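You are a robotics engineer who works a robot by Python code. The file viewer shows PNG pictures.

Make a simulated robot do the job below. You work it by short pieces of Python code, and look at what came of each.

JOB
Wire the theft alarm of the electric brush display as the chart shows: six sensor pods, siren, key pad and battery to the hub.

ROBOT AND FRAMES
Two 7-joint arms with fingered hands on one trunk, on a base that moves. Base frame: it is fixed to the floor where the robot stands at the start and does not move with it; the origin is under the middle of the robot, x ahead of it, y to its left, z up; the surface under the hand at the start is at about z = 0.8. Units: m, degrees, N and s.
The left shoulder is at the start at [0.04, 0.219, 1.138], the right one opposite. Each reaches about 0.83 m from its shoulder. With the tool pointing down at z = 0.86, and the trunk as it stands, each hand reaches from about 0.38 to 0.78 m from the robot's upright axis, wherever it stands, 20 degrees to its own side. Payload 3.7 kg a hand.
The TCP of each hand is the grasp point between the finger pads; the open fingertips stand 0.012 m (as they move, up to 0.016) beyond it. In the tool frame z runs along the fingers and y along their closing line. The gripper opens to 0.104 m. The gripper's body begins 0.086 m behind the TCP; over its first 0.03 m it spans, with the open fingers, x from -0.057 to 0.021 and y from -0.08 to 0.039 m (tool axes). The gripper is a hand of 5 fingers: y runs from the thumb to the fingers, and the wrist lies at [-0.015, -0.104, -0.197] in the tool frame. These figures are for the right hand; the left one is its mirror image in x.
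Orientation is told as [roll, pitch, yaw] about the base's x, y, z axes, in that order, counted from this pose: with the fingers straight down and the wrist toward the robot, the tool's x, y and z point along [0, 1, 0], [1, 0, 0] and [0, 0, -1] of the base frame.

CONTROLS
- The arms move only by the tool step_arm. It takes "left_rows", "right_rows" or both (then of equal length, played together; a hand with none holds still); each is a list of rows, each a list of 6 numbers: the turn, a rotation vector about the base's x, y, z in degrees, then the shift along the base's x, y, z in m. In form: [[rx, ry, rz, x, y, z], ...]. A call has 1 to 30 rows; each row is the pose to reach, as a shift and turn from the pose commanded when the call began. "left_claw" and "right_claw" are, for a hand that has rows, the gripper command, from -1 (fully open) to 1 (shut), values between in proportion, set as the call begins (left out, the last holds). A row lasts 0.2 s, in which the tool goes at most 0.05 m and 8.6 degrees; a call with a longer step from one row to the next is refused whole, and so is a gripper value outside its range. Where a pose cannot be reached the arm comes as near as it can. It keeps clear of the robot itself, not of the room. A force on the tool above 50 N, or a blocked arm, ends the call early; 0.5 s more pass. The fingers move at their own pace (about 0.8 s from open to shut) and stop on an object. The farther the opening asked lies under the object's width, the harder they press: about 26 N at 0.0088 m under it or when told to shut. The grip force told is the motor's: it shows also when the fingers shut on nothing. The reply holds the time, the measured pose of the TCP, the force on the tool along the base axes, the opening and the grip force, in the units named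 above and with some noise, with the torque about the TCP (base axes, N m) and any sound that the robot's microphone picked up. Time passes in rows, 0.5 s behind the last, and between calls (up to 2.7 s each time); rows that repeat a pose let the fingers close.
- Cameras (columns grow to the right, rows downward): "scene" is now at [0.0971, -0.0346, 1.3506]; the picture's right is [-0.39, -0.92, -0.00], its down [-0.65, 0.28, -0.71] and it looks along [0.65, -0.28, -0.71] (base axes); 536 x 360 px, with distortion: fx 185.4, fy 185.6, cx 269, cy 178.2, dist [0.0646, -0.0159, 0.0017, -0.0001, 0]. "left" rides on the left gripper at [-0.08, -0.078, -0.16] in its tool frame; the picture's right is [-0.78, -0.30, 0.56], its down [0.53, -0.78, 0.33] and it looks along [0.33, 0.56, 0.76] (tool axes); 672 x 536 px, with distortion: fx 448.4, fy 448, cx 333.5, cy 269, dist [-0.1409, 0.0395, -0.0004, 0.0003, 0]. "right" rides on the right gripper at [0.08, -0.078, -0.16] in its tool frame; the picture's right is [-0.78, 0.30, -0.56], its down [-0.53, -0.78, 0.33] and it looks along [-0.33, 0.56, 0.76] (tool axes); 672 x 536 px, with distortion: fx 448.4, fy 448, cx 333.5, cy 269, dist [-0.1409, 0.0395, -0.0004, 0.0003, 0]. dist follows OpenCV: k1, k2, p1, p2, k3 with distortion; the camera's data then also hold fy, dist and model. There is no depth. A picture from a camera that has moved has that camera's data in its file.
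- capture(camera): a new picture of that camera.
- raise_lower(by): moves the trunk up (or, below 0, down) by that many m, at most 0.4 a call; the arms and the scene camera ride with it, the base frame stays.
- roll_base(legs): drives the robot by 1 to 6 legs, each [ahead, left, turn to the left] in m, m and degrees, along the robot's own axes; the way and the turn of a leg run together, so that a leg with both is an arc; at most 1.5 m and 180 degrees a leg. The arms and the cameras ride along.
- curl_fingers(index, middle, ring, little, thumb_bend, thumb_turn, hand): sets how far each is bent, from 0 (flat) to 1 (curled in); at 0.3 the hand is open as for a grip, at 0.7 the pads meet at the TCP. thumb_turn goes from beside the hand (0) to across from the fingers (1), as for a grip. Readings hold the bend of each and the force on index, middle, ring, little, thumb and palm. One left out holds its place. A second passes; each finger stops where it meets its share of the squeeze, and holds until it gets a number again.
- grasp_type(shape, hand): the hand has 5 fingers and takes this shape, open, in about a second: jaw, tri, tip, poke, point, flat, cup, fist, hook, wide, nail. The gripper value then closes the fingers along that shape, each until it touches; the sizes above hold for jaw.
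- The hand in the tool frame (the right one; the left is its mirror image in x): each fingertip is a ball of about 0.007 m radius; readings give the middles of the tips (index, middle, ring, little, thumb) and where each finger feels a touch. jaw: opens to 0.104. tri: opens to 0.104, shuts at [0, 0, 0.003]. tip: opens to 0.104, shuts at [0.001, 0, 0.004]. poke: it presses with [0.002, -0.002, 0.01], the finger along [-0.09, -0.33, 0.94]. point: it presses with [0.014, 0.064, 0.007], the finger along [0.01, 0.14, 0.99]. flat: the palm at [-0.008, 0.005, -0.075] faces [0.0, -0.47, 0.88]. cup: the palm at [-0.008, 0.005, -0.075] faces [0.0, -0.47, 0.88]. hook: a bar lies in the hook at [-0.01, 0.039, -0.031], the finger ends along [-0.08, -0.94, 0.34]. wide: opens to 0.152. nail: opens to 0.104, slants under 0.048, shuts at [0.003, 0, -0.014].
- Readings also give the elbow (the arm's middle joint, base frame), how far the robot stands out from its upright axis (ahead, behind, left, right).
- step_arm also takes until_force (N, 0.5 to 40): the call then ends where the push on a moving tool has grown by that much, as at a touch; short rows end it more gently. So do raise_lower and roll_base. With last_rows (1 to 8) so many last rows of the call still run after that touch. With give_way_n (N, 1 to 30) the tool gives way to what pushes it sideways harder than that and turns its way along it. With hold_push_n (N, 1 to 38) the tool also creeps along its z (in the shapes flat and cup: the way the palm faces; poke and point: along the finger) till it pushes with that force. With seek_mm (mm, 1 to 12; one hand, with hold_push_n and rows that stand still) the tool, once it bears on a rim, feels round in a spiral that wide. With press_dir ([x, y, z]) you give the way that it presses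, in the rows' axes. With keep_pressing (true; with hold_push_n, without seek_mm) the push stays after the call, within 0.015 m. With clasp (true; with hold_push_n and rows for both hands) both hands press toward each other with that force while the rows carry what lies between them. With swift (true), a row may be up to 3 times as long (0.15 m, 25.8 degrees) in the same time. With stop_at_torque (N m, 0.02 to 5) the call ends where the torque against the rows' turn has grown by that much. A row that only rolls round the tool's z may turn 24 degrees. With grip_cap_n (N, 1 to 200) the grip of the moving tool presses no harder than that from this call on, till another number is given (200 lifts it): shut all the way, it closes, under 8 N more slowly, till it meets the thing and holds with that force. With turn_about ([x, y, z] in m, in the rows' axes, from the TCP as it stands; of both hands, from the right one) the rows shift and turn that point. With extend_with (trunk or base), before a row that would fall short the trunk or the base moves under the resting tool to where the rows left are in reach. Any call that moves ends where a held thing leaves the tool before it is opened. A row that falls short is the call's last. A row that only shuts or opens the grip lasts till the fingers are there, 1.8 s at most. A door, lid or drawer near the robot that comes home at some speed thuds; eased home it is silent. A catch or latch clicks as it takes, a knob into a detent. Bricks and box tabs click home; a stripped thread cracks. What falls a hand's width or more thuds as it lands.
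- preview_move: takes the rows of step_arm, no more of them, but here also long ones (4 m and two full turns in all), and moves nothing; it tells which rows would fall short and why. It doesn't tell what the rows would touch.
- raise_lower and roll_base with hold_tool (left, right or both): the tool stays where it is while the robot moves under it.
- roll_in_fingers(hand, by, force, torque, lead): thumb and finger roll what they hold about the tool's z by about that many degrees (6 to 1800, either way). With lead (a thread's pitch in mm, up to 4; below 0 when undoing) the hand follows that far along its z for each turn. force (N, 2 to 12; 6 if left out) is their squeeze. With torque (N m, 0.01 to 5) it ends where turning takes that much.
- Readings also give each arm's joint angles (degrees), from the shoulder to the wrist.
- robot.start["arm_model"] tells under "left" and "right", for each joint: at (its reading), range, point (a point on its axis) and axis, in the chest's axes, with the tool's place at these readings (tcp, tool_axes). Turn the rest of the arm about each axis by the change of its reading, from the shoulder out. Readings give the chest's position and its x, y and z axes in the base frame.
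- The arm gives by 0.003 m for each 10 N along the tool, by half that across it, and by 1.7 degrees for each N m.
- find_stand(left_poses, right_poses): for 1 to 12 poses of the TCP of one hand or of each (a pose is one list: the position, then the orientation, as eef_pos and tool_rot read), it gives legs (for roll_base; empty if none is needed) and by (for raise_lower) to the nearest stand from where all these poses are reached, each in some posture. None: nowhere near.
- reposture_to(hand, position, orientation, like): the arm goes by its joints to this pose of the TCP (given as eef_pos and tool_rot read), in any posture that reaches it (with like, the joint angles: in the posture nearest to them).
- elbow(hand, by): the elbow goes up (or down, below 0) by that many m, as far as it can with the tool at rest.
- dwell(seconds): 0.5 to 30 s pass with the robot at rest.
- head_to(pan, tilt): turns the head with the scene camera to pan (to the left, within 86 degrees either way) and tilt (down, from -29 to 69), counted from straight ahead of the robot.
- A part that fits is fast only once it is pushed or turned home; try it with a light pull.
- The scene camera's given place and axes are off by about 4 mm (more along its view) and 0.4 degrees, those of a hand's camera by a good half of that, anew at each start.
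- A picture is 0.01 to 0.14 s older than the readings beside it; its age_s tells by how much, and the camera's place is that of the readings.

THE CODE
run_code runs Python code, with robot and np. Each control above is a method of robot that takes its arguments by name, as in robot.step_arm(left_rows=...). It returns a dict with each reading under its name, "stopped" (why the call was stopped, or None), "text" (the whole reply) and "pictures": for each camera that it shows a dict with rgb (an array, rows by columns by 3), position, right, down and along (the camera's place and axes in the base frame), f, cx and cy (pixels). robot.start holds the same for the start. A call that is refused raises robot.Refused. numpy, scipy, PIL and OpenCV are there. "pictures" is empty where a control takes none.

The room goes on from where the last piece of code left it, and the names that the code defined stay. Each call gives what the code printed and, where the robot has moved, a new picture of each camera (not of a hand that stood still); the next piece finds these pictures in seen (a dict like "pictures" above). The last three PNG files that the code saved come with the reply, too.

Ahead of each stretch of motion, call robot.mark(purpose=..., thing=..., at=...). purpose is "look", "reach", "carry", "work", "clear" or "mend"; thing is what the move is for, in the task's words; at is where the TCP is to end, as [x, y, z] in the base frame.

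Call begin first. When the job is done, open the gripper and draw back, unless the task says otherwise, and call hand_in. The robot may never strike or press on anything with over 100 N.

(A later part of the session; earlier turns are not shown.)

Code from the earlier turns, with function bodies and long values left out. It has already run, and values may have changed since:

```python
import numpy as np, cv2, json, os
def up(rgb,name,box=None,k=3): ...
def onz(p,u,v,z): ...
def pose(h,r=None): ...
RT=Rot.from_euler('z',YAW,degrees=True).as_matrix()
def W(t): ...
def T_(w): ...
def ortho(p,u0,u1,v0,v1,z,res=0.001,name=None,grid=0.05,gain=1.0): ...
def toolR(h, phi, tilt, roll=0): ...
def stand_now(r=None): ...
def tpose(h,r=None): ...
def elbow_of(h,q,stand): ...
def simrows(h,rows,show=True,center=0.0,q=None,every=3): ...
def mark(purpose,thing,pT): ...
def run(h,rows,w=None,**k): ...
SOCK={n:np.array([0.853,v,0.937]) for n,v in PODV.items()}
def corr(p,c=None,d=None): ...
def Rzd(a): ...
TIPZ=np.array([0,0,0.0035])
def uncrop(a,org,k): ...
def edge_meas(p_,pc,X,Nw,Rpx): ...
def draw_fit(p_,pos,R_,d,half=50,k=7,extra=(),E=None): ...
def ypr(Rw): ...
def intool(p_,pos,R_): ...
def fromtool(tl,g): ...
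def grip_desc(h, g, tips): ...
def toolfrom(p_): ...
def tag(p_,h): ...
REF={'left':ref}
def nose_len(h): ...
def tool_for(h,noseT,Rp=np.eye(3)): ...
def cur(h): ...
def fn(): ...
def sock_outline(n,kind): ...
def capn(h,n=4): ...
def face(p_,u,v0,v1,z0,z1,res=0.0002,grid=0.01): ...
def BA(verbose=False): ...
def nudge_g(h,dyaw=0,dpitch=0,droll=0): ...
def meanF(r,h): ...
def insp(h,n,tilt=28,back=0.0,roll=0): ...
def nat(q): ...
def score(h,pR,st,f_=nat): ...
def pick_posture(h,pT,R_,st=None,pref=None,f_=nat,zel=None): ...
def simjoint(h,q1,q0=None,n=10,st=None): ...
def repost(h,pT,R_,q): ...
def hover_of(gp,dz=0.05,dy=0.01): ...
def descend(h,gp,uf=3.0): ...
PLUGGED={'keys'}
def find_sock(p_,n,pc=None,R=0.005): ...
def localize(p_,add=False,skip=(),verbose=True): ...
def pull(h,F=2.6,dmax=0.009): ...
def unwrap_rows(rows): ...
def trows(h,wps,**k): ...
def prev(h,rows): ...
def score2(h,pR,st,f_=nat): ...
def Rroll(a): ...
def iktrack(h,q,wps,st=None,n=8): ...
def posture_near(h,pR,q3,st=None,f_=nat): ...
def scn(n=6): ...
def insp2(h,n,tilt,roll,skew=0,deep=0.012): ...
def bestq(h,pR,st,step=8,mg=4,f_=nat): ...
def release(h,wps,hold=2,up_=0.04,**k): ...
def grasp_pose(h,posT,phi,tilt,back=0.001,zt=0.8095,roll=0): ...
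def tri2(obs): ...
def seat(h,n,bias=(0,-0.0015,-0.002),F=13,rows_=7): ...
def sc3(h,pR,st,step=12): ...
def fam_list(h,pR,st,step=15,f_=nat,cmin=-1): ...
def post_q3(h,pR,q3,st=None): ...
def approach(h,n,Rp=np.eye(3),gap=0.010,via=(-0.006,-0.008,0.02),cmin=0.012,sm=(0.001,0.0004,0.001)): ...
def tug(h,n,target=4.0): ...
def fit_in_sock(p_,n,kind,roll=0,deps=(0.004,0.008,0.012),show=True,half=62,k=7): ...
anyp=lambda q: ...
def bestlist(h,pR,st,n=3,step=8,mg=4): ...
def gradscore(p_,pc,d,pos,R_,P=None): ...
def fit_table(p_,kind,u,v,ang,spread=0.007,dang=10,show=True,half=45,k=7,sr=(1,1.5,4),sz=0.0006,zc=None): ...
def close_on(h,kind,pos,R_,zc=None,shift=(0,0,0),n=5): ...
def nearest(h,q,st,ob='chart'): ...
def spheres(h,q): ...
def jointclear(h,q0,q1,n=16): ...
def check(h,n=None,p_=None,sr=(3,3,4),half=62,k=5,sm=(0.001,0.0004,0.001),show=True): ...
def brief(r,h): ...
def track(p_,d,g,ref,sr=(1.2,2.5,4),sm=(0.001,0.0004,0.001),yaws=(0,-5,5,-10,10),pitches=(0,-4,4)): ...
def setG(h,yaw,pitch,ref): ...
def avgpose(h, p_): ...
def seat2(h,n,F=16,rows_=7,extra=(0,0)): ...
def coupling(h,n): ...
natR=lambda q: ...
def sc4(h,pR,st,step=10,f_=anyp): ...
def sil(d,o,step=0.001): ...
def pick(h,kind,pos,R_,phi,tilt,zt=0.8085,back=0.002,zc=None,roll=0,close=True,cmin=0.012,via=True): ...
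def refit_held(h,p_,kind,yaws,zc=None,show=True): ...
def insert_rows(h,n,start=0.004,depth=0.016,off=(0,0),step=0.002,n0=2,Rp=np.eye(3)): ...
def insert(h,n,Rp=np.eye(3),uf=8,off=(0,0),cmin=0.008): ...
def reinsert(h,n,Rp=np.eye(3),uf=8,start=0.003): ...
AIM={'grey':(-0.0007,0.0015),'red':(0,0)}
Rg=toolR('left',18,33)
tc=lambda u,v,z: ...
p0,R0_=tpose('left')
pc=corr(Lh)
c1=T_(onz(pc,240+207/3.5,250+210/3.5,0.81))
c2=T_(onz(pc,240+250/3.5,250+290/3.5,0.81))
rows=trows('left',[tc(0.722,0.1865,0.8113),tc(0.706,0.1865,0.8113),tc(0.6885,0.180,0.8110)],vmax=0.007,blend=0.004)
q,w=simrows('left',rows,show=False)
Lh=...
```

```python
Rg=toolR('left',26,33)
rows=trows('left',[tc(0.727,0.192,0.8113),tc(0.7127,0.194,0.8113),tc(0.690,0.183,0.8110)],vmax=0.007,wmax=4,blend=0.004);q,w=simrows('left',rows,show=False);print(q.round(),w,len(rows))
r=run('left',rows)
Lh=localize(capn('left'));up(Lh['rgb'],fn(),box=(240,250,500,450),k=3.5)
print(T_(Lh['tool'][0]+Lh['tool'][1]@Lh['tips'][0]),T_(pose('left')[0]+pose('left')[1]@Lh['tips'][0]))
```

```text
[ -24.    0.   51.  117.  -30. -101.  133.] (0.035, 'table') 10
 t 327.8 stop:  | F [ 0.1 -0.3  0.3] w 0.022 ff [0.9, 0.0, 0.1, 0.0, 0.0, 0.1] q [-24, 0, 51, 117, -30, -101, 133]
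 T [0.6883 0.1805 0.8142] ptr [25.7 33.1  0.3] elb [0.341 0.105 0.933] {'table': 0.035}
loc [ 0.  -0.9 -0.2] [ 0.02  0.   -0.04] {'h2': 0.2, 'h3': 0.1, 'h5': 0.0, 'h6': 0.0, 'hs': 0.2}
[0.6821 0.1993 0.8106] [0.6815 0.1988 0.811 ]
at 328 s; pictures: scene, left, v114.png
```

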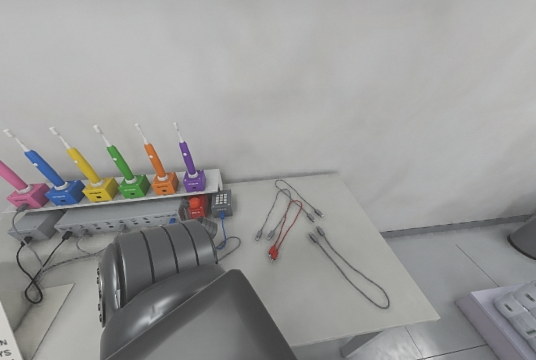

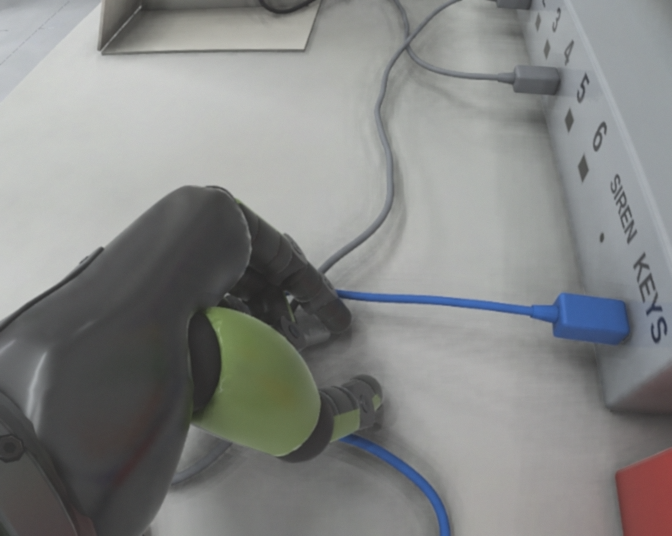

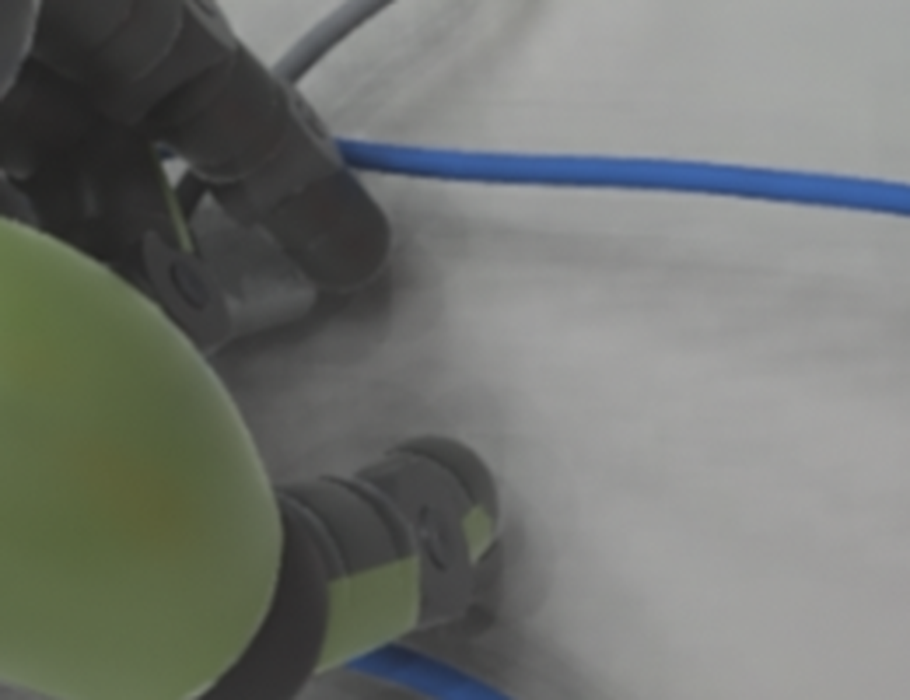

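```python
p0,R0_=tpose('left')
rows=trows('left',[(p0+[0.004,0,0.012],R0_),(p0+[-0.012,-0.028,0.04],R0_)],vmax=0.014,blend=0.006);q,w=simrows('left',rows,show=False);print(q.round(),w,len(rows))
r=run('left',rows)
Lh=localize(capn('left'));up(Lh['rgb'],fn(),box=(220,200,500,450),k=3.2)
ortho(corr(Lh),0.60,0.74,0.10,0.26,0.812,0.00018,fn(),grid=0.01)
```

```text
[ -23.    0.   48.  126.  -34. -111.  129.] (0.039, 'table') 6
 t 329.3 stop:  | F [ 0.5 -0.2  0.6] w 0.0204 ff [0.0, 0.1, 0.0, 0.1, 0.0, 0.0] q [-23, 0, 49, 126, -33, -110, 129]
 T [0.6754 0.1524 0.8532] ptr [25.7 33.   0.1] elb [0.345 0.099 0.936] {}
loc [ 1.3  0.4 -0.3] [ 0.02 -0.03 -0.13] {'h6': 0.3, 'hs': 0.2, 'siren': 0.2}
at 329 s; pictures: scene, left, v115.png, v116.png
```

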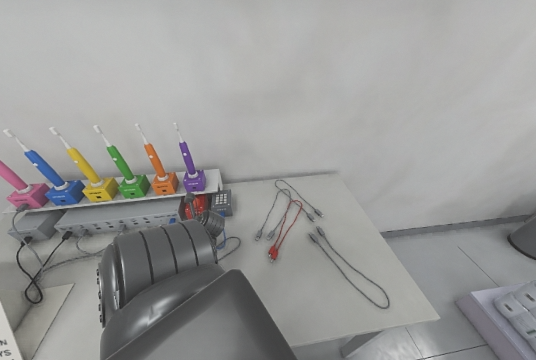

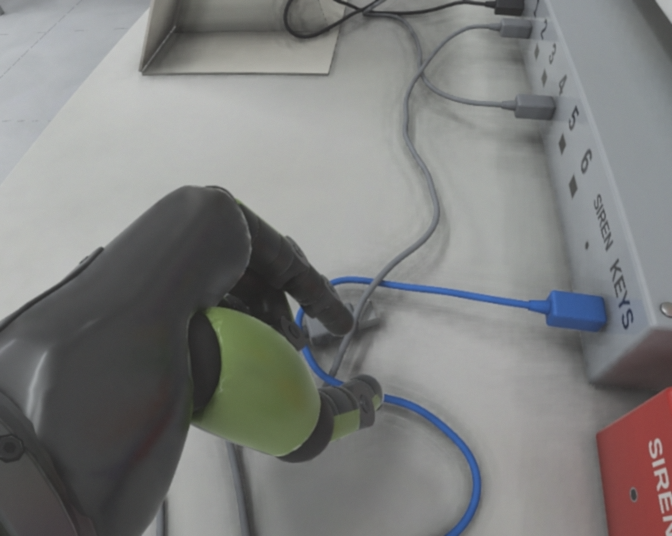

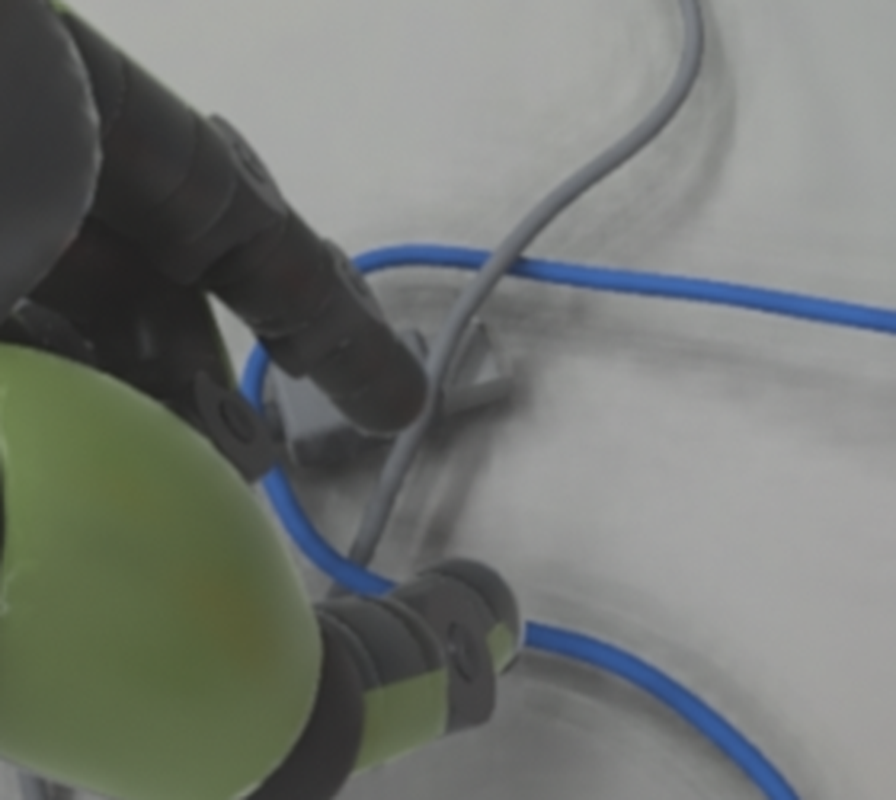

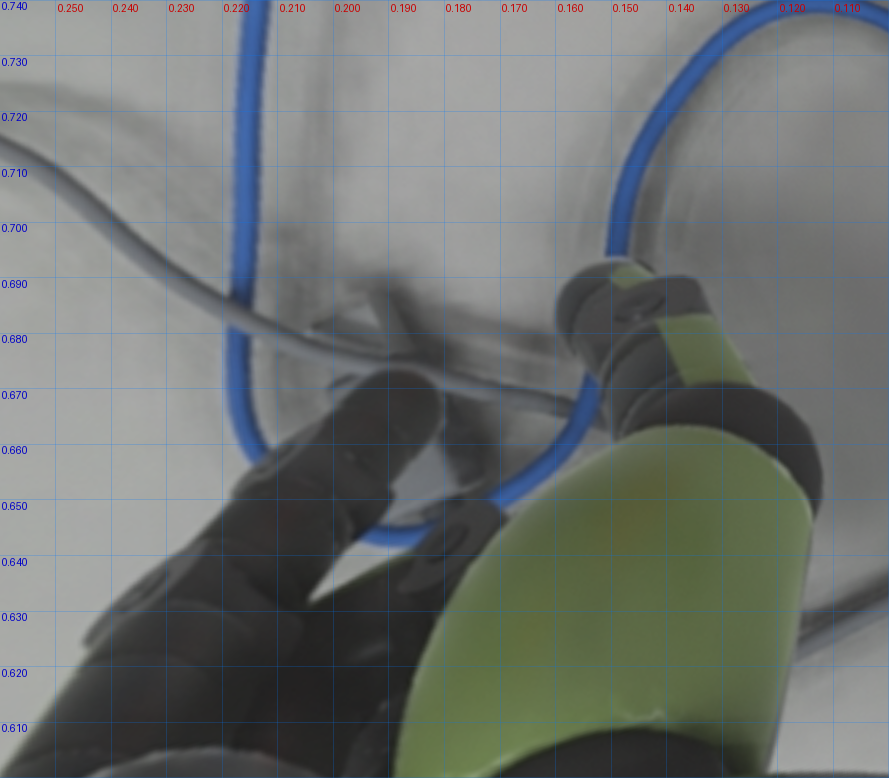

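```python
Rg=toolR('left',2,32)
rows=trows('left',[tc(0.6605,0.1888,0.832),tc(0.6605,0.1888,0.8088)],vmax=0.009,wmax=6,blend=0.004);q,w=simrows('left',rows,show=False);print(q.round(),w,len(rows))
mark('reach','other plug of the HUB 1 lead',tc(0.6605,0.1888,0.809)[0])
r=run('left',rows,until_force=2.5)
Lh=localize(capn('left'));up(Lh['rgb'],fn(),box=(240,250,500,450),k=3.5)
print(T_(Lh['tool'][0]+Lh['tool'][1]@Lh['tips'][0]),T_(pose('left')[0]+pose('left')[1]@Lh['tips'][0]))
```

```text
[-42.  -7.  49. 125. -20. -79. 125.] (0.033, 'table') 10
 t 332.7 stop:  | F [-0.1 -0.3  1.9] w 0.0205 ff [0.3, 0.0, 0.1, 0.1, 0.1, 0.1] q [-50, 0, 42, 126, -16, -82, 136]
 T [0.6614 0.1875 0.8143] ptr [ 1.8 32.  -0.4] elb [0.285 0.206 1.017] {'table': 0.037}
loc [ 0.3 -1.1 -0.6] [-0.03  0.02 -0.04] {'h3': 0.0, 'h5': 0.0, 'h6': 0.0, 'hs': 0.1}
[0.6629 0.2056 0.8115] [0.6632 0.2048 0.8109]
at 333 s; pictures: scene, left, v117.png
```

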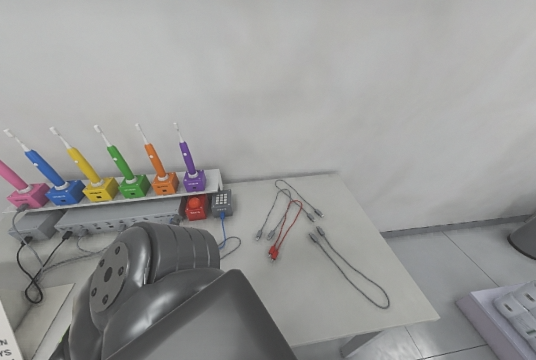

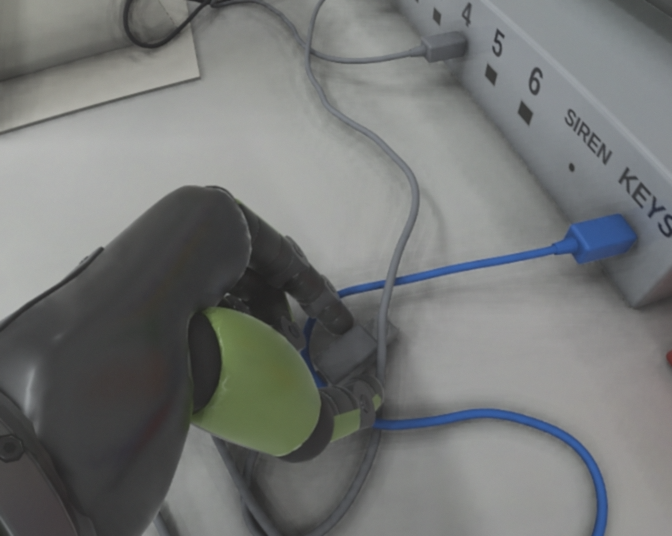

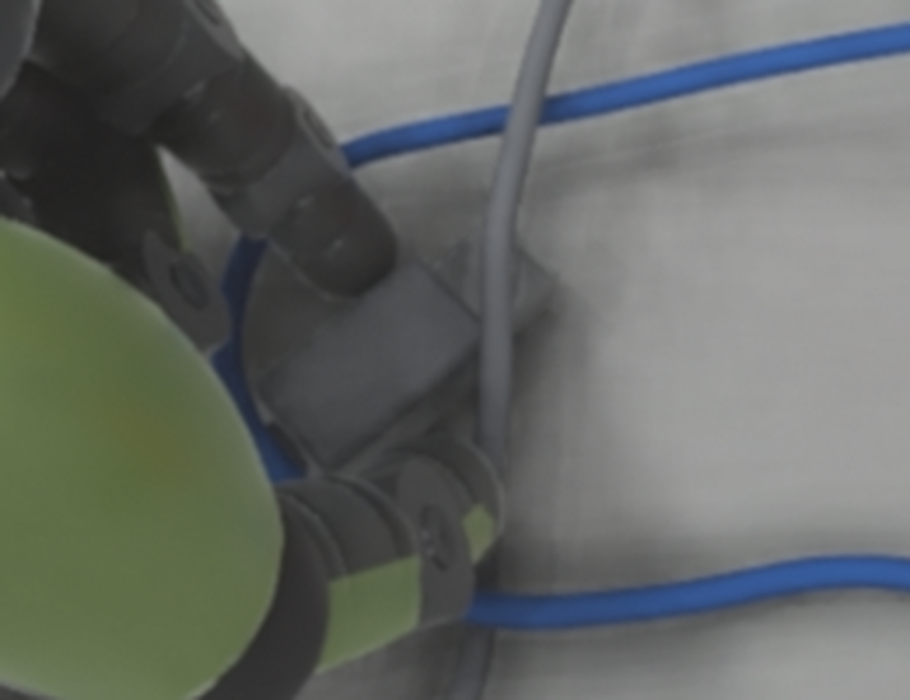

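```python
p0,R0_=tpose('left');mid=p0+R0_@TIPZ;Rg=toolR('left',18,32)
rows=trows('left',[tc(0.6615,0.1880,mid[2]-0.0012)],vmax=0.009,wmax=5);r=run('left',rows)
Lh=capn('left');up(Lh['rgb'],fn(),box=(240,250,500,450),k=3)
print(T_(Lh['tool'][0]+Lh['tool'][1]@Lh['tips'][0]),T_(pose('left')[0]+pose('left')[1]@Lh['tips'][0]))
if abs(T_(r['left_force'])[2])<5:
    close_on('left','grey',W((0.661,0.1888,0.806)),RT@Rzd(23))
```

```text
t 334.3 stop:  | F [-0.2 -0.7  6.1] w 0.0201 ff [0.4, 0.0, 0.0, 0.0, 4.9, 0.1] q [-39, 1, 44, 122, -21, -98, 140]
 T [0.6589 0.1849 0.8124] ptr [18.1 31.9  0.1] elb [0.312 0.167 0.977] {'table': 0.032}
[0.6566 0.2016 0.8093] [0.6569 0.2003 0.8091]
at 334 s; pictures: scene, left, v118.png
```

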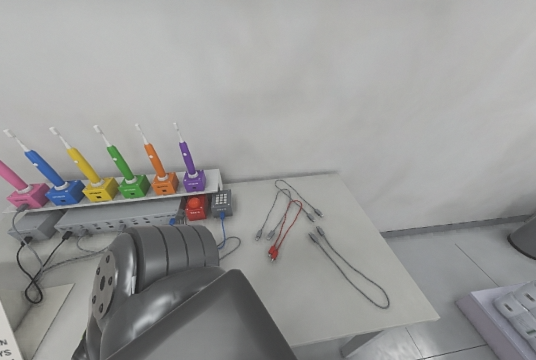

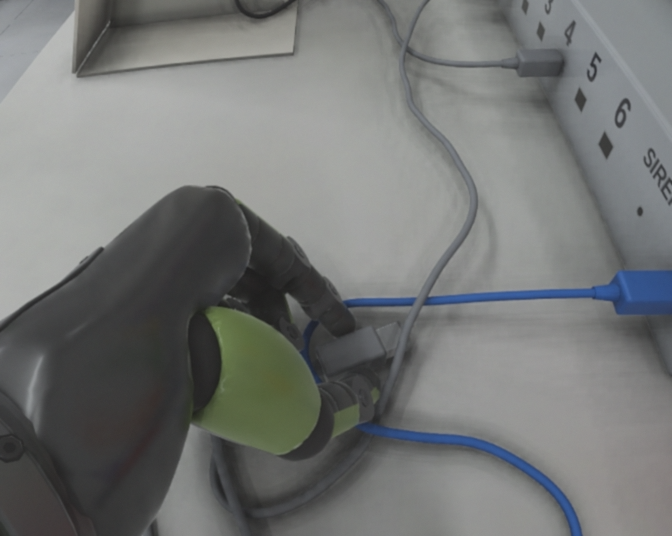

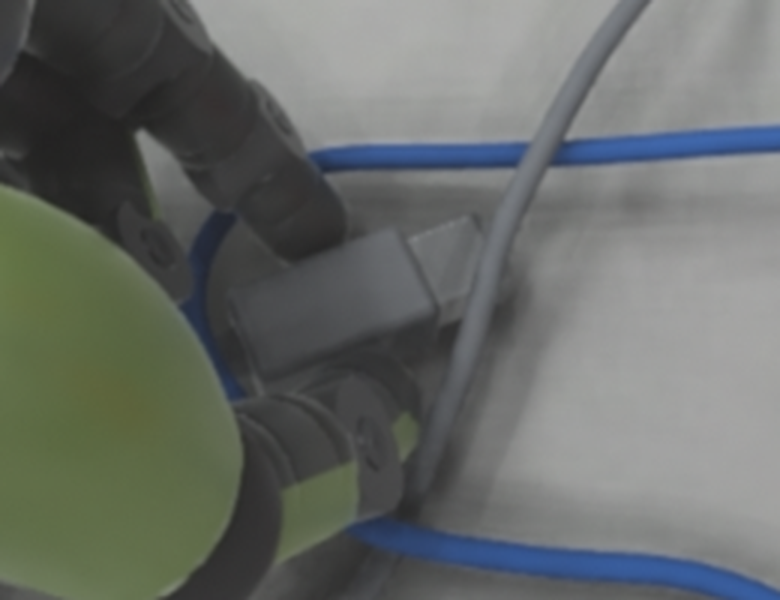

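```python
close_on('left','grey',W((0.661,0.1888,0.806)),RT@Rzd(20),shift=(0,0,0.0017))
```

```text
t 335.5 stop:  | F [0.1 0.  3.6] w 0.0143 ff [23.3, 0.0, 0.0, 0.0, 25.6, 0.0] q [-39, 1, 44, 122, -21, -98, 140]
 T [0.6598 0.1865 0.8119] ptr [17.9 31.9  0.3] elb [0.312 0.167 0.977] {'table': 0.032}
held [0.662  0.1886 0.8069] [20.3 -0.6 -1.1] 0.53 ref [-0.9 -0.5  3.2] [ 2.3 -4.6 -1.3]
at 336 s; pictures: scene, left, v119.png
```

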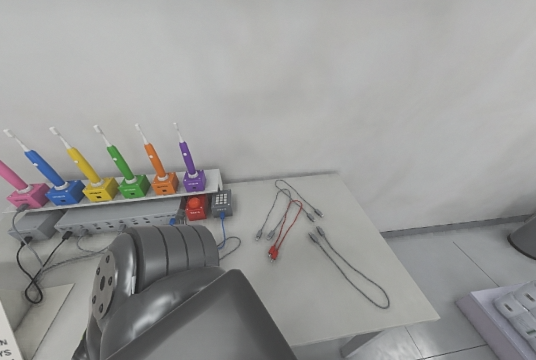

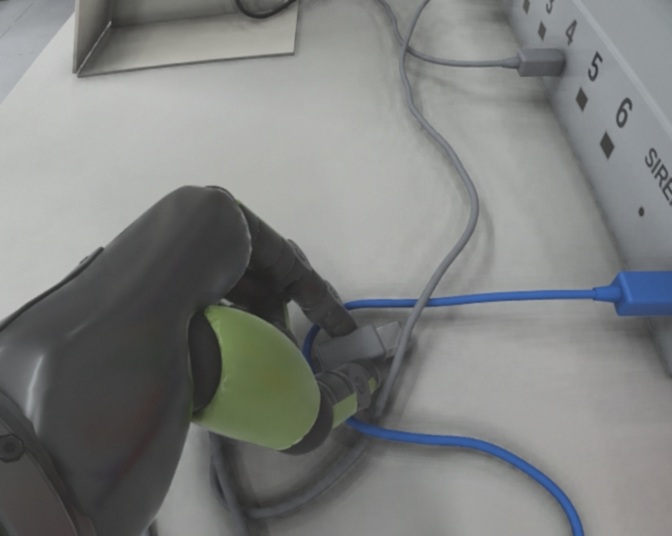

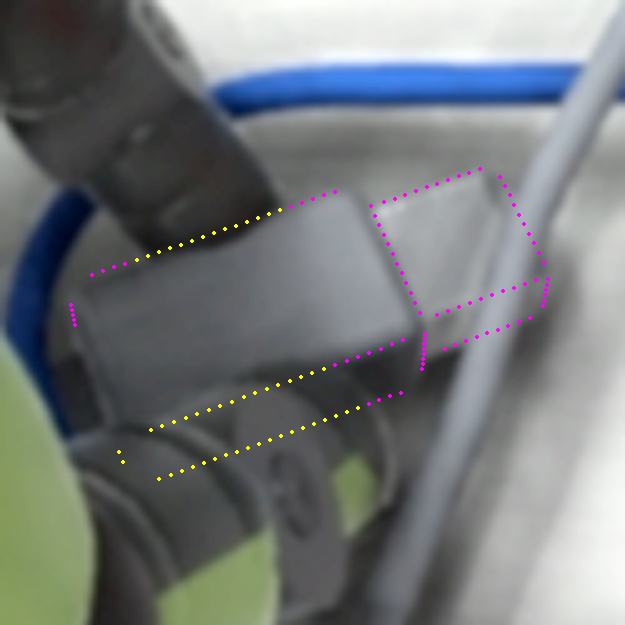

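```python
REF['left']=np.array([-0.001,0,0.0035]);p0,R0_=tpose('left')
rows=trows('left',[(p0+[-0.012,-0.002,0.004],R0_),(p0+[-0.012,0,0.03],R0_),(np.array([0.70,0.205,0.90]),toolR('left',20,32))],vmax=0.018,blend=0.008);q,w=simrows('left',rows,show=False);print(q.round(),w,len(rows),prev('left',rows))
mark('carry','grey lead plug to the blue pod',SOCK['blue']-[0.036,0,-0.006])
r=run('left',rows)
Lh=localize(capn('left'));check('left','blue',Lh)
```

```text
[ -37.   12.   56.  128.  -12. -112.  130.] (0.035, 'table') 9 every row is in reach
 t 337.7 stop:  | F [ 0.3  0.5 -0.5] w 0.014 ff [23.6, 0.0, 0.1, 0.0, 23.6, 0.0] q [-37, 12, 56, 128, -12, -112, 130]
 T [0.6999 0.2063 0.9   ] ptr [19.9 31.7  0. ] elb [0.373 0.189 0.98 ] {}
loc [ 0.1 -0.2 -0.9] [-0.    0.   -0.06] {'yellow': 0.2, 'green': 0.3, 'h2': 0.3, 'h3': 0.2, 'h5': 0.2, 'h6': 0.0, 'hs': 0.1}
fit 0.82 ypr [20.1  1.2 -0.3] nose-sock mm [-129.4 -327.7  -39.4] in pinch [ 0.3 -2.6 -0.3] [ 0.2 11.9  2.7] [ -1.3 -12.1   2.2]
at 338 s; pictures: scene, left, v120.png
```

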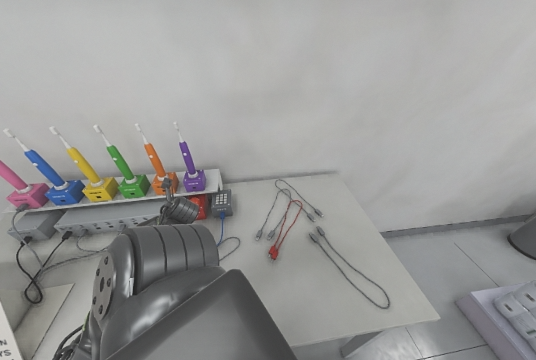

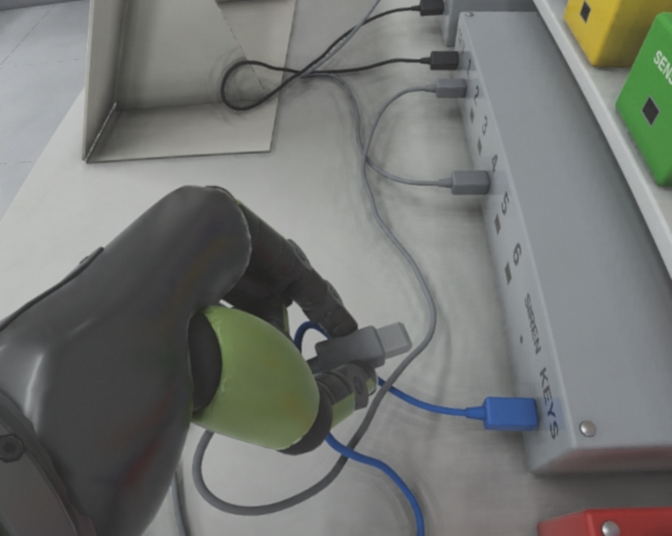

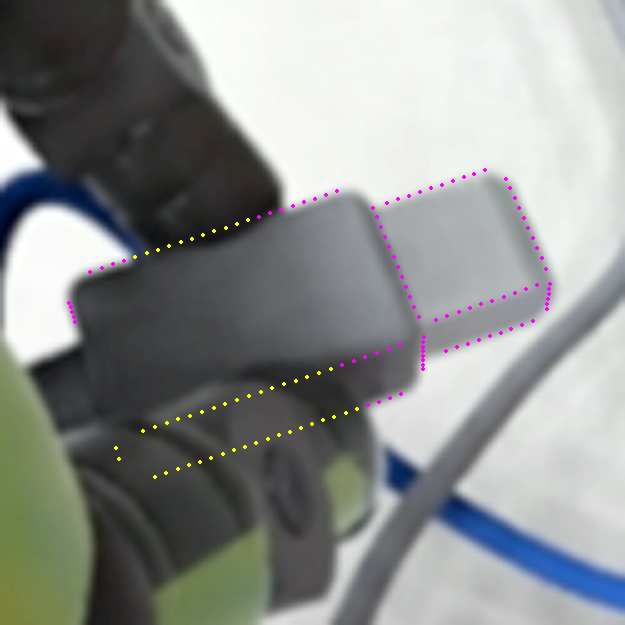

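```python
st=stand_now();pre=tool_for('left',SOCK['blue']-[0.010,0,0]);B_=(pre[0]+[-0.025,-0.02,0.03],pre[1])
A2=(np.array([0.765,0.27,1.0]),toolR('left',3,42))
rows=trows('left',[(np.array([0.745,0.215,0.97]),toolR('left',10,40)),A2],vmax=0.03,blend=0.02);qa,w=simrows('left',rows,every=2);print(prev('left',rows))
q1,w=iktrack('left',qa,[(np.array([0.775,0.42,1.0]),toolR('left',0,36)),B_]);print('natural',q1.round(),w,elbow_of('left',q1,st).round(2))
qb=post_q3('left',B_,115);print(qb.round(),jointclear('left',qa,qb));simjoint('left',qb,qa,n=5)
```

```text
0 [0.704 0.207 0.906] [ -38.   12.   57.  129.  -11. -112.  130.] 0.0 elb [0.37 0.19 0.98] {}
2 [0.732 0.213 0.949] [ -40.   15.   62.  132.   -8. -108.  126.] 0.0 elb [0.38 0.21 0.99] {}
4 [0.756 0.247 0.986] [-45.  16.  72. 130.   1. -97. 120.] 0.0 elb [0.37 0.23 1.01] {}
6 [0.765 0.271 0.999] [-48.  15.  78. 128.   7. -91. 116.] 0.0 elb [0.37 0.24 1.03] {}
every row is in reach
natural [-62.  29.  93.  70.  34. -58.  84.] (0.041, 'chart') [0.42 0.29 1.11]
[-30.  37. 120.  70.   5. -69.  51.] ((0.056, 'chart'), np.float64(0.97))
  0.0 [0.765 0.271 0.999] [ 3. 42.  0.] [0.37 0.24 1.03] (0.113, 'pod_orange')
  0.2 [0.791 0.335 1.016] [ 3. 40.  4.] [0.4  0.23 1.02] (0.091, 'br_green')
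  0.4 [0.802 0.397 1.025] [ 4. 38.  6.] [0.42 0.23 1.02] (0.077, 'br_green')
  0.6 [0.803 0.453 1.023] [ 4. 35.  6.] [0.45 0.22 1.02] (0.068, 'br_green')
  0.8 [0.797 0.496 1.004] [ 2. 33.  4.] [0.48 0.22 1.02] (0.068, 'br_yellow')
  1.0 [0.793 0.522 0.97 ] [-0. 31.  0.] [0.5  0.21 1.02] (0.056, 'chart')
at 338 s; pictures: scene
```

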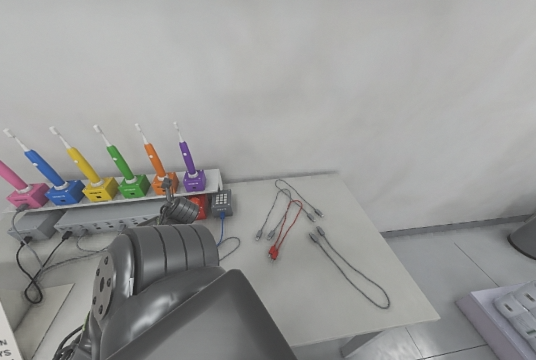

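```python
r=run('left',rows)
Lh=localize(capn('left'))
```

```text
t 339.9 stop:  | F [ 0.4  0.8 -0.1] w 0.014 ff [23.6, 0.1, 0.0, 0.1, 23.6, 0.0] q [-48, 15, 78, 128, 7, -90, 117]
 T [0.7651 0.2702 0.9974] ptr [ 3.  42.1 -0.1] elb [0.371 0.238 1.028] {}
loc [-0.1 -0.3  0.3] [ 0.04 -0.01 -0.06] {'blue': 0.1, 'yellow': 0.1, 'green': 0.1, 'orange': 0.3, 'hs': 0.1}
at 340 s; pictures: scene, left
```

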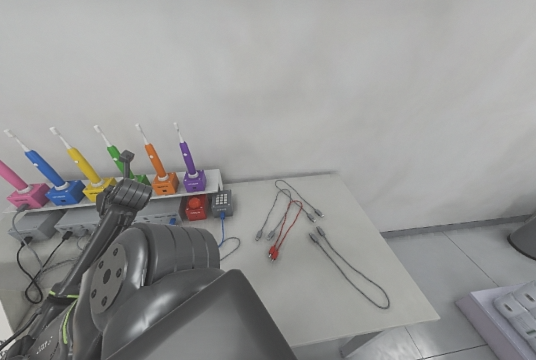

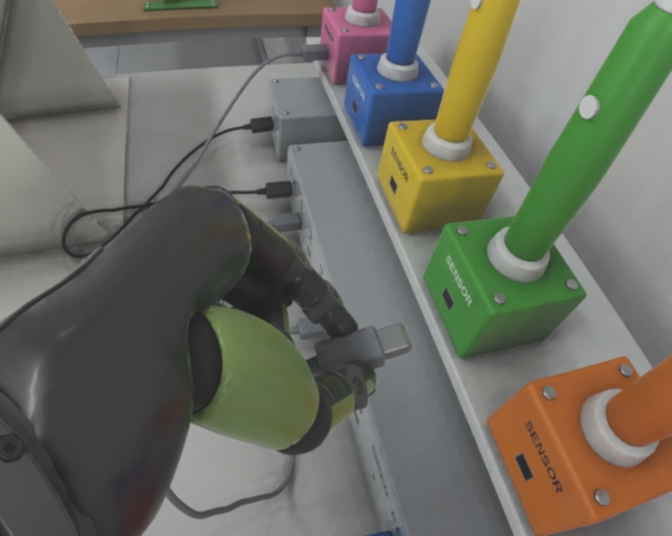

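```python
r=repost('left',*B_,qb)
Lh=localize(capn('left'),add=True);check('left','blue',Lh)
```

```text
t 342.8 stop:  | F [ 0.2 -0.3  0. ] w 0.0132 ff [23.2, 0.1, 0.1, 0.1, 23.2, 0.0] q [-30, 37, 120, 70, 5, -69, 51]
 T [0.7918 0.5231 0.97  ] ptr [-0.3 30.6  0.3] elb [0.501 0.208 1.022] {}
loc [-0.6 -0.9  0.4] [-0.01  0.02 -0.03] {'blue': 0.2, 'yellow': 0.2}
fit 0.73 ypr [-0.9  0.8  0.5] nose-sock mm [-35.6 -21.   31. ] in pinch [-0.7 -1.8  0.2] [-0.1 11.9  2.1] [ -1.2 -12.2   1.9]
at 343 s; pictures: scene, left, v121.png
```

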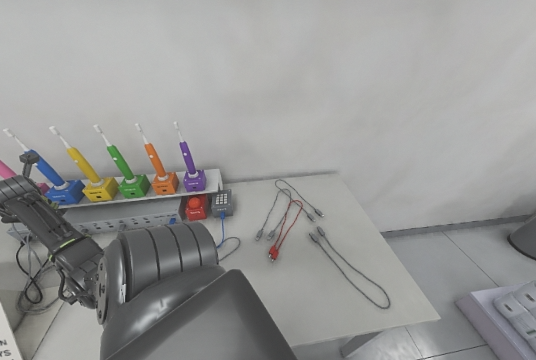

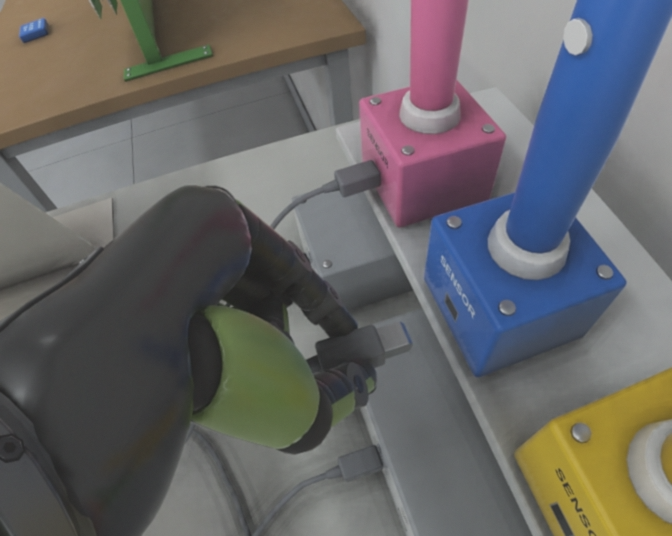

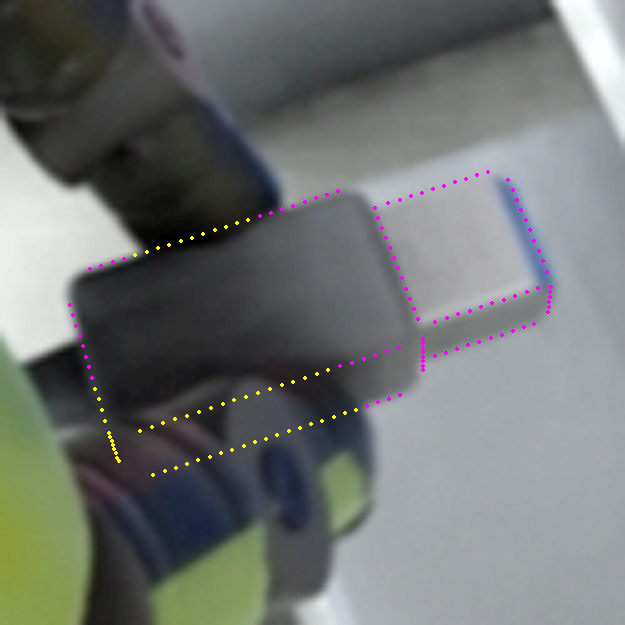

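```python
Lh=insert('left','blue',off=AIM['grey'])
```

```text
sim [-33.  46. 120.  49.   2. -57.  55.] (0.018, 'pod_blue') 20
 t 347.9 stop: stopped in row 20 (left hand): the force on the tool changed by as muc | F [-3.2  0.7  1.4] w 0.0115 ff [24.4, 0.0, 0.1, 0.0, 24.5, 0.1] q [-33, 46, 120, 49, 2, -58, 54]
 T [0.835  0.5417 0.941 ] ptr [ 1.  29.8 -0.3] elb [0.535 0.216 1.061] {'pod_blue': 0.025, 'br_blue': 0.043, 'br_yellow': 0.025}
fit 0.6 ypr [-2.6 -0.3 -0.6] nose-sock mm [ 6.5 -0.3 -0.5] in pinch [-3.6 -2.1 -0.4] [ 0.4 11.9  3.5] [ -0.2 -12.    3.5]
at 348 s; pictures: scene, left, v122.png
```

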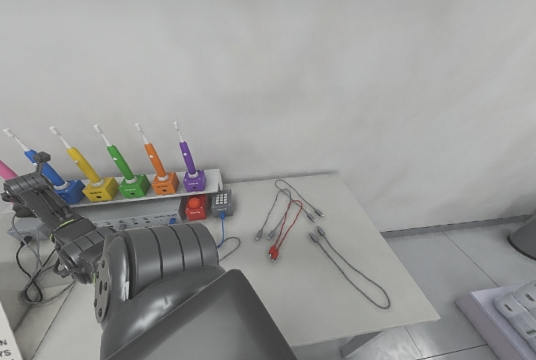

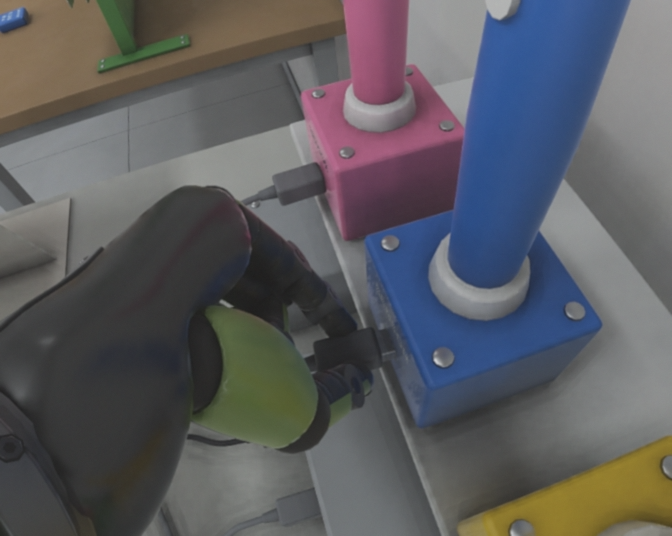

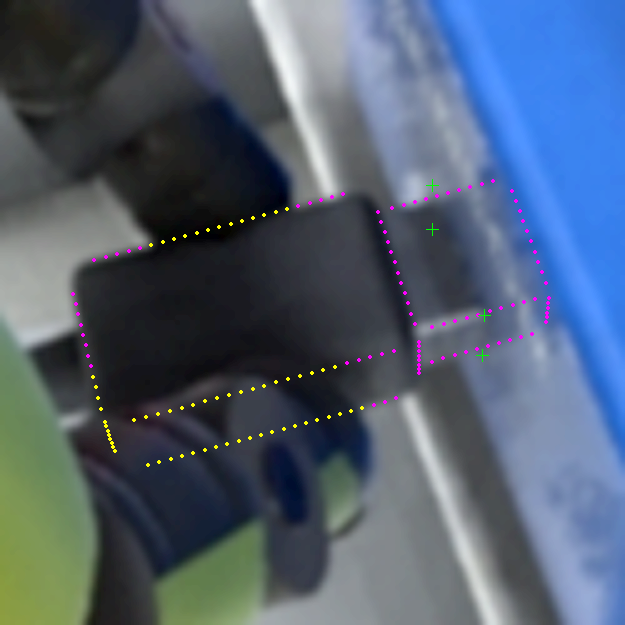

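```python
def home(h,n,kind='grey',F=16,roll=0):
    r=seat2(h,n,F=F,rows_=8)
    if 'snap' in r['text']:
        tug(h,n,target=6.0)
    p_=localize(capn(h),skip=(n,));fit_in_sock(p_,n,kind,roll,k=5);return p_
Lh=home('left','blue')
```

```text
bias [ 0.     -0.0053 -0.0018]
 t 349.9 stop:  | F [-11.7   6.2   3.9] w 0.0112 ff [28.3, 0.0, 0.1, 0.1, 22.3, 0.0] q [-32, 47, 119, 49, 0, -57, 56]
   > heard: snap
 T [0.8419 0.5391 0.9416] ptr [ 1.3 29.6 -0.1] elb [0.543 0.216 1.062] {'pod_blue': 0.019, 'br_blue': 0.037, 'pod_yellow': 0.048, 'br_yellow': 0.016}
meanF [-14.2213   5.4566   3.77  ] M [0.0455 0.0231 0.13  ]
 t 351.4 stop:  | F [ 7.2 -2.1  0.6] w 0.0106 ff [23.3, 0.0, 0.1, 0.0, 25.4, 0.0] q [-33, 46, 120, 50, 2, -57, 54]
 T [0.8389 0.541  0.9411] ptr [ 0.7 30.2 -0.3] elb [0.535 0.213 1.06 ] {'pod_blue': 0.02, 'br_blue': 0.038, 'br_yellow': 0.021}
tug [-0.0141  0.0057  0.003 ] F [ 6.6223 -1.3696  0.89  ] [ 7.2399 -2.1316  0.6   ] du -0.003
no sockets seen
insock 0.52 ypr [1.3 0.3 0.2] nose-sock [11.4  0.2 -0. ] gap mm 0.6
at 351 s; pictures: scene, v123.png
```

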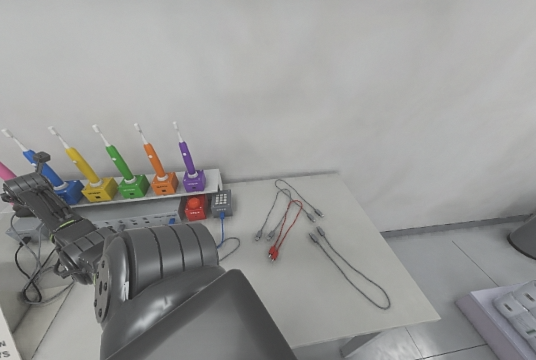

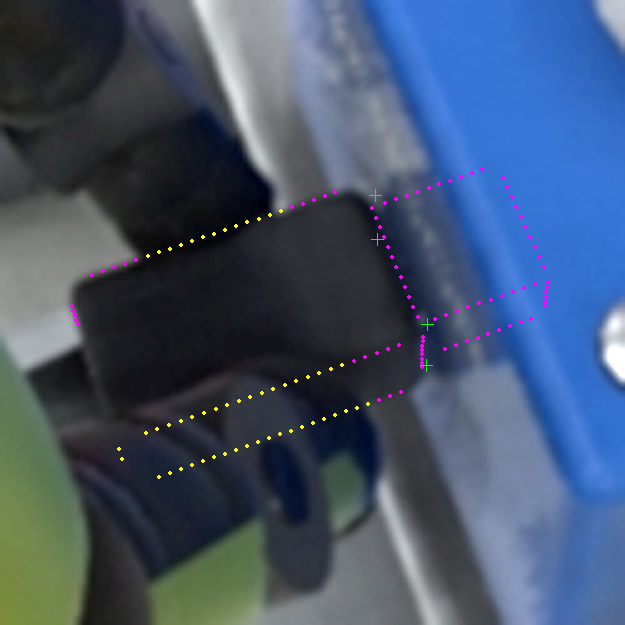

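```python
PLUGGED.add('blue')
gp=grasp_pose('left',(0.599,0.204),108,29);hv=hover_of(gp,dz=0.055,dy=0.016)
rows=release('left',[(np.array([0.775,0.42,0.99]),toolR('left',10,33)),(np.array([0.69,0.27,0.94]),toolR('left',60,32)),(hv[0]+[0.008,0,0.025],toolR('left',100,29)),hv],vmax=0.042,wmax=8,blend=0.035)
qh,w=simrows('left',rows,every=3);print(prev('left',rows))
q1,w=iktrack('left',qh,[gp]);print(q1.round(),w)
```

```text
sim [  38.   15.  102.   97.  -87. -113.  142.] (0.022, 'pod_blue') 20
0 [0.839 0.541 0.941] [-32.  45. 120.  51.   2. -58.  54.] 0.0 elb [0.54 0.22 1.06] {'pod_blue': 0.022, 'br_blue': 0.04, 'pod_yellow': 0.049, 'br_yellow': 0.022}
3 [0.824 0.53  0.976] [-32.  43. 120.  62.   2. -67.  55.] 0.0 elb [0.53 0.22 1.05] {'pod_blue': 0.047, 'br_yellow': 0.034}
6 [0.773 0.417 0.987] [-15.  27. 106. 101. -11. -87.  68.] 0.0 elb [0.49 0.14 0.97] {}
9 [0.731 0.342 0.964] [  -4.   21.   92.  112.  -38. -102.   89.] 0.0 elb [0.49 0.08 0.94] {}
12 [0.69  0.271 0.939] [   9.   16.   83.  111.  -62. -113.  105.] 0.0 elb [0.51 0.01 0.93] {}
15 [0.655 0.217 0.907] [  27.   13.   89.  105.  -81. -113.  120.] 0.0 elb [ 0.54 -0.08  0.96] {}
18 [0.626 0.181 0.867] [  38.   15.  100.   98.  -87. -113.  140.] 0.0 elb [ 0.57 -0.11  0.99] {}
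19 [0.624 0.181 0.861] [  38.   15.  102.   97.  -87. -113.  142.] 0.0 elb [ 0.57 -0.11  0.99] {}
every row is in reach
[  34.   14.  108.   94.  -81. -108.  145.] (0.036, 'table')
at 351 s; pictures: scene
```

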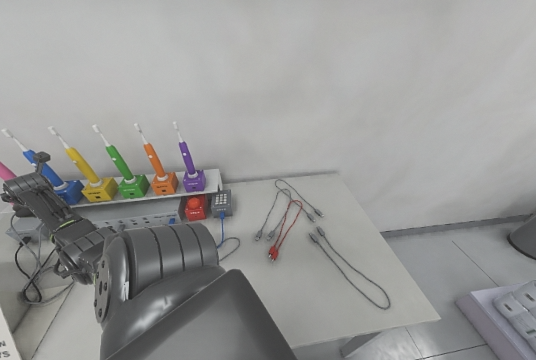

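```python
rows=release('left',[(np.array([0.77,0.44,0.99]),toolR('left',8,34))],vmax=0.04,wmax=8,blend=0.03)
qa,w=simrows('left',rows,show=False);qb=post_q3('left',hv,118);jc=jointclear('left',qa,qb);print(qb.round(),jc);simjoint('left',qb,qa,n=5)
if jc[0][0]>0.03 and jc[1]>0.85:
    mark('reach','plug of the third grey lead',hv[0])
    r=run('left',rows,w=0.030);r=repost('left',*hv,qb)
    Lh=localize(capn('left'))
    ortho(corr(Lh),0.52,0.72,0.10,0.30,0.806,0.0003,fn(),grid=0.01)
    pos,R_=fit_table(Lh,'grey',0.599,0.204,110,k=5)
```

```text
sim [-18.  28. 111.  98.  -5. -83.  63.] (0.022, 'pod_blue') 8
[  65.   24.  118.   97. -110.  -85.  146.] ((0.056, 'pod_purple'), np.float64(0.835))
  0.0 [0.77 0.44 0.99] [ 8. 34. -0.] [0.49 0.16 0.97] (0.086, 'chart')
  0.2 [0.737 0.433 0.934] [ 34.  37. -10.] [0.52 0.09 0.96] (0.09, 'chart')
  0.4 [0.7   0.395 0.881] [ 59.  33. -16.] [0.56 0.02 0.96] (0.097, 'row')
  0.6 [0.666 0.331 0.844] [ 81.  28. -15.] [ 0.59 -0.05  0.99] (0.074, 'table')
  0.8 [0.639 0.253 0.837] [98. 26. -8.] [ 0.62 -0.11  1.04] (0.064, 'table')
  1.0 [0.623 0.181 0.861] [108.  29.  -0.] [ 0.64 -0.15  1.1 ] (0.056, 'pod_purple')
at 351 s; pictures: none, as the robot has not moved
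```

```python
rows=release('left',[(np.array([0.77,0.44,0.99]),toolR('left',8,34)),(np.array([0.685,0.25,0.96]),toolR('left',52,38))],vmax=0.042,wmax=8,blend=0.03)
qa,w=simrows('left',rows,show=False);jc=jointclear('left',qa,qb);print(qb.round(),jc);simjoint('left',qb,qa,n=5)
if jc[0][0]>0.03 and jc[1]>0.85:
    mark('reach','plug of the third grey lead',hv[0])
    r=run('left',rows,w=0.030);r=repost('left',*hv,qb)
    Lh=localize(capn('left'))
    ortho(corr(Lh),0.52,0.72,0.10,0.30,0.806,0.0003,fn(),grid=0.01)
    pos,R_=fit_table(Lh,'grey',0.599,0.204,110,k=5)
```

```text
sim [   7.    9.   79.  122.  -61. -109.  103.] (0.022, 'pod_blue') 14
[  65.   24.  118.   97. -110.  -85.  146.] ((0.056, 'pod_purple'), np.float64(0.861))
  0.0 [0.685 0.25  0.96 ] [52. 38. -0.] [ 0.47 -0.01  0.92] (0.063, 'table')
  0.2 [0.672 0.267 0.958] [68. 41. -6.] [ 0.52 -0.05  0.94] (0.081, 'table')
  0.4 [0.652 0.27  0.942] [83. 40. -9.] [ 0.55 -0.08  0.97] (0.101, 'br_purple')
  0.6 [0.633 0.256 0.917] [95. 37. -8.] [ 0.59 -0.11  1.01] (0.091, 'br_purple')
  0.8 [0.622 0.225 0.888] [104.  33.  -4.] [ 0.62 -0.14  1.05] (0.078, 'br_purple')
  1.0 [0.623 0.181 0.861] [108.  29.  -0.] [ 0.64 -0.15  1.1 ] (0.056, 'pod_purple')
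 t 355.9 stop:  | F [0.2 0.4 0. ] w 0.0315 ff [0.1, 0.0, 0.1, 0.0, 0.0, 0.1] q [17, 8, 84, 122, -67, -100, 97]
 T [0.6786 0.2507 0.9621] ptr [52.3 37.8 -0.1] elb [ 0.488 -0.057  0.932] {}
 t 358.6 stop:  | F [-0.4 -0.  -0.5] w 0.0315 ff [0.1, 0.1, 0.0, 0.0, 0.0, 0.1] q [62, 24, 117, 96, -108, -88, 145]
 T [0.6246 0.1816 0.8624] ptr [108.   29.1   0.3] elb [ 0.632 -0.152  1.089] {}
no sockets seen
plug [0.5915 0.2042 0.806 ] [113.7   0.    2.3] 3.51 0.41
at 359 s; pictures: scene, left, v124.png, v125.png
```

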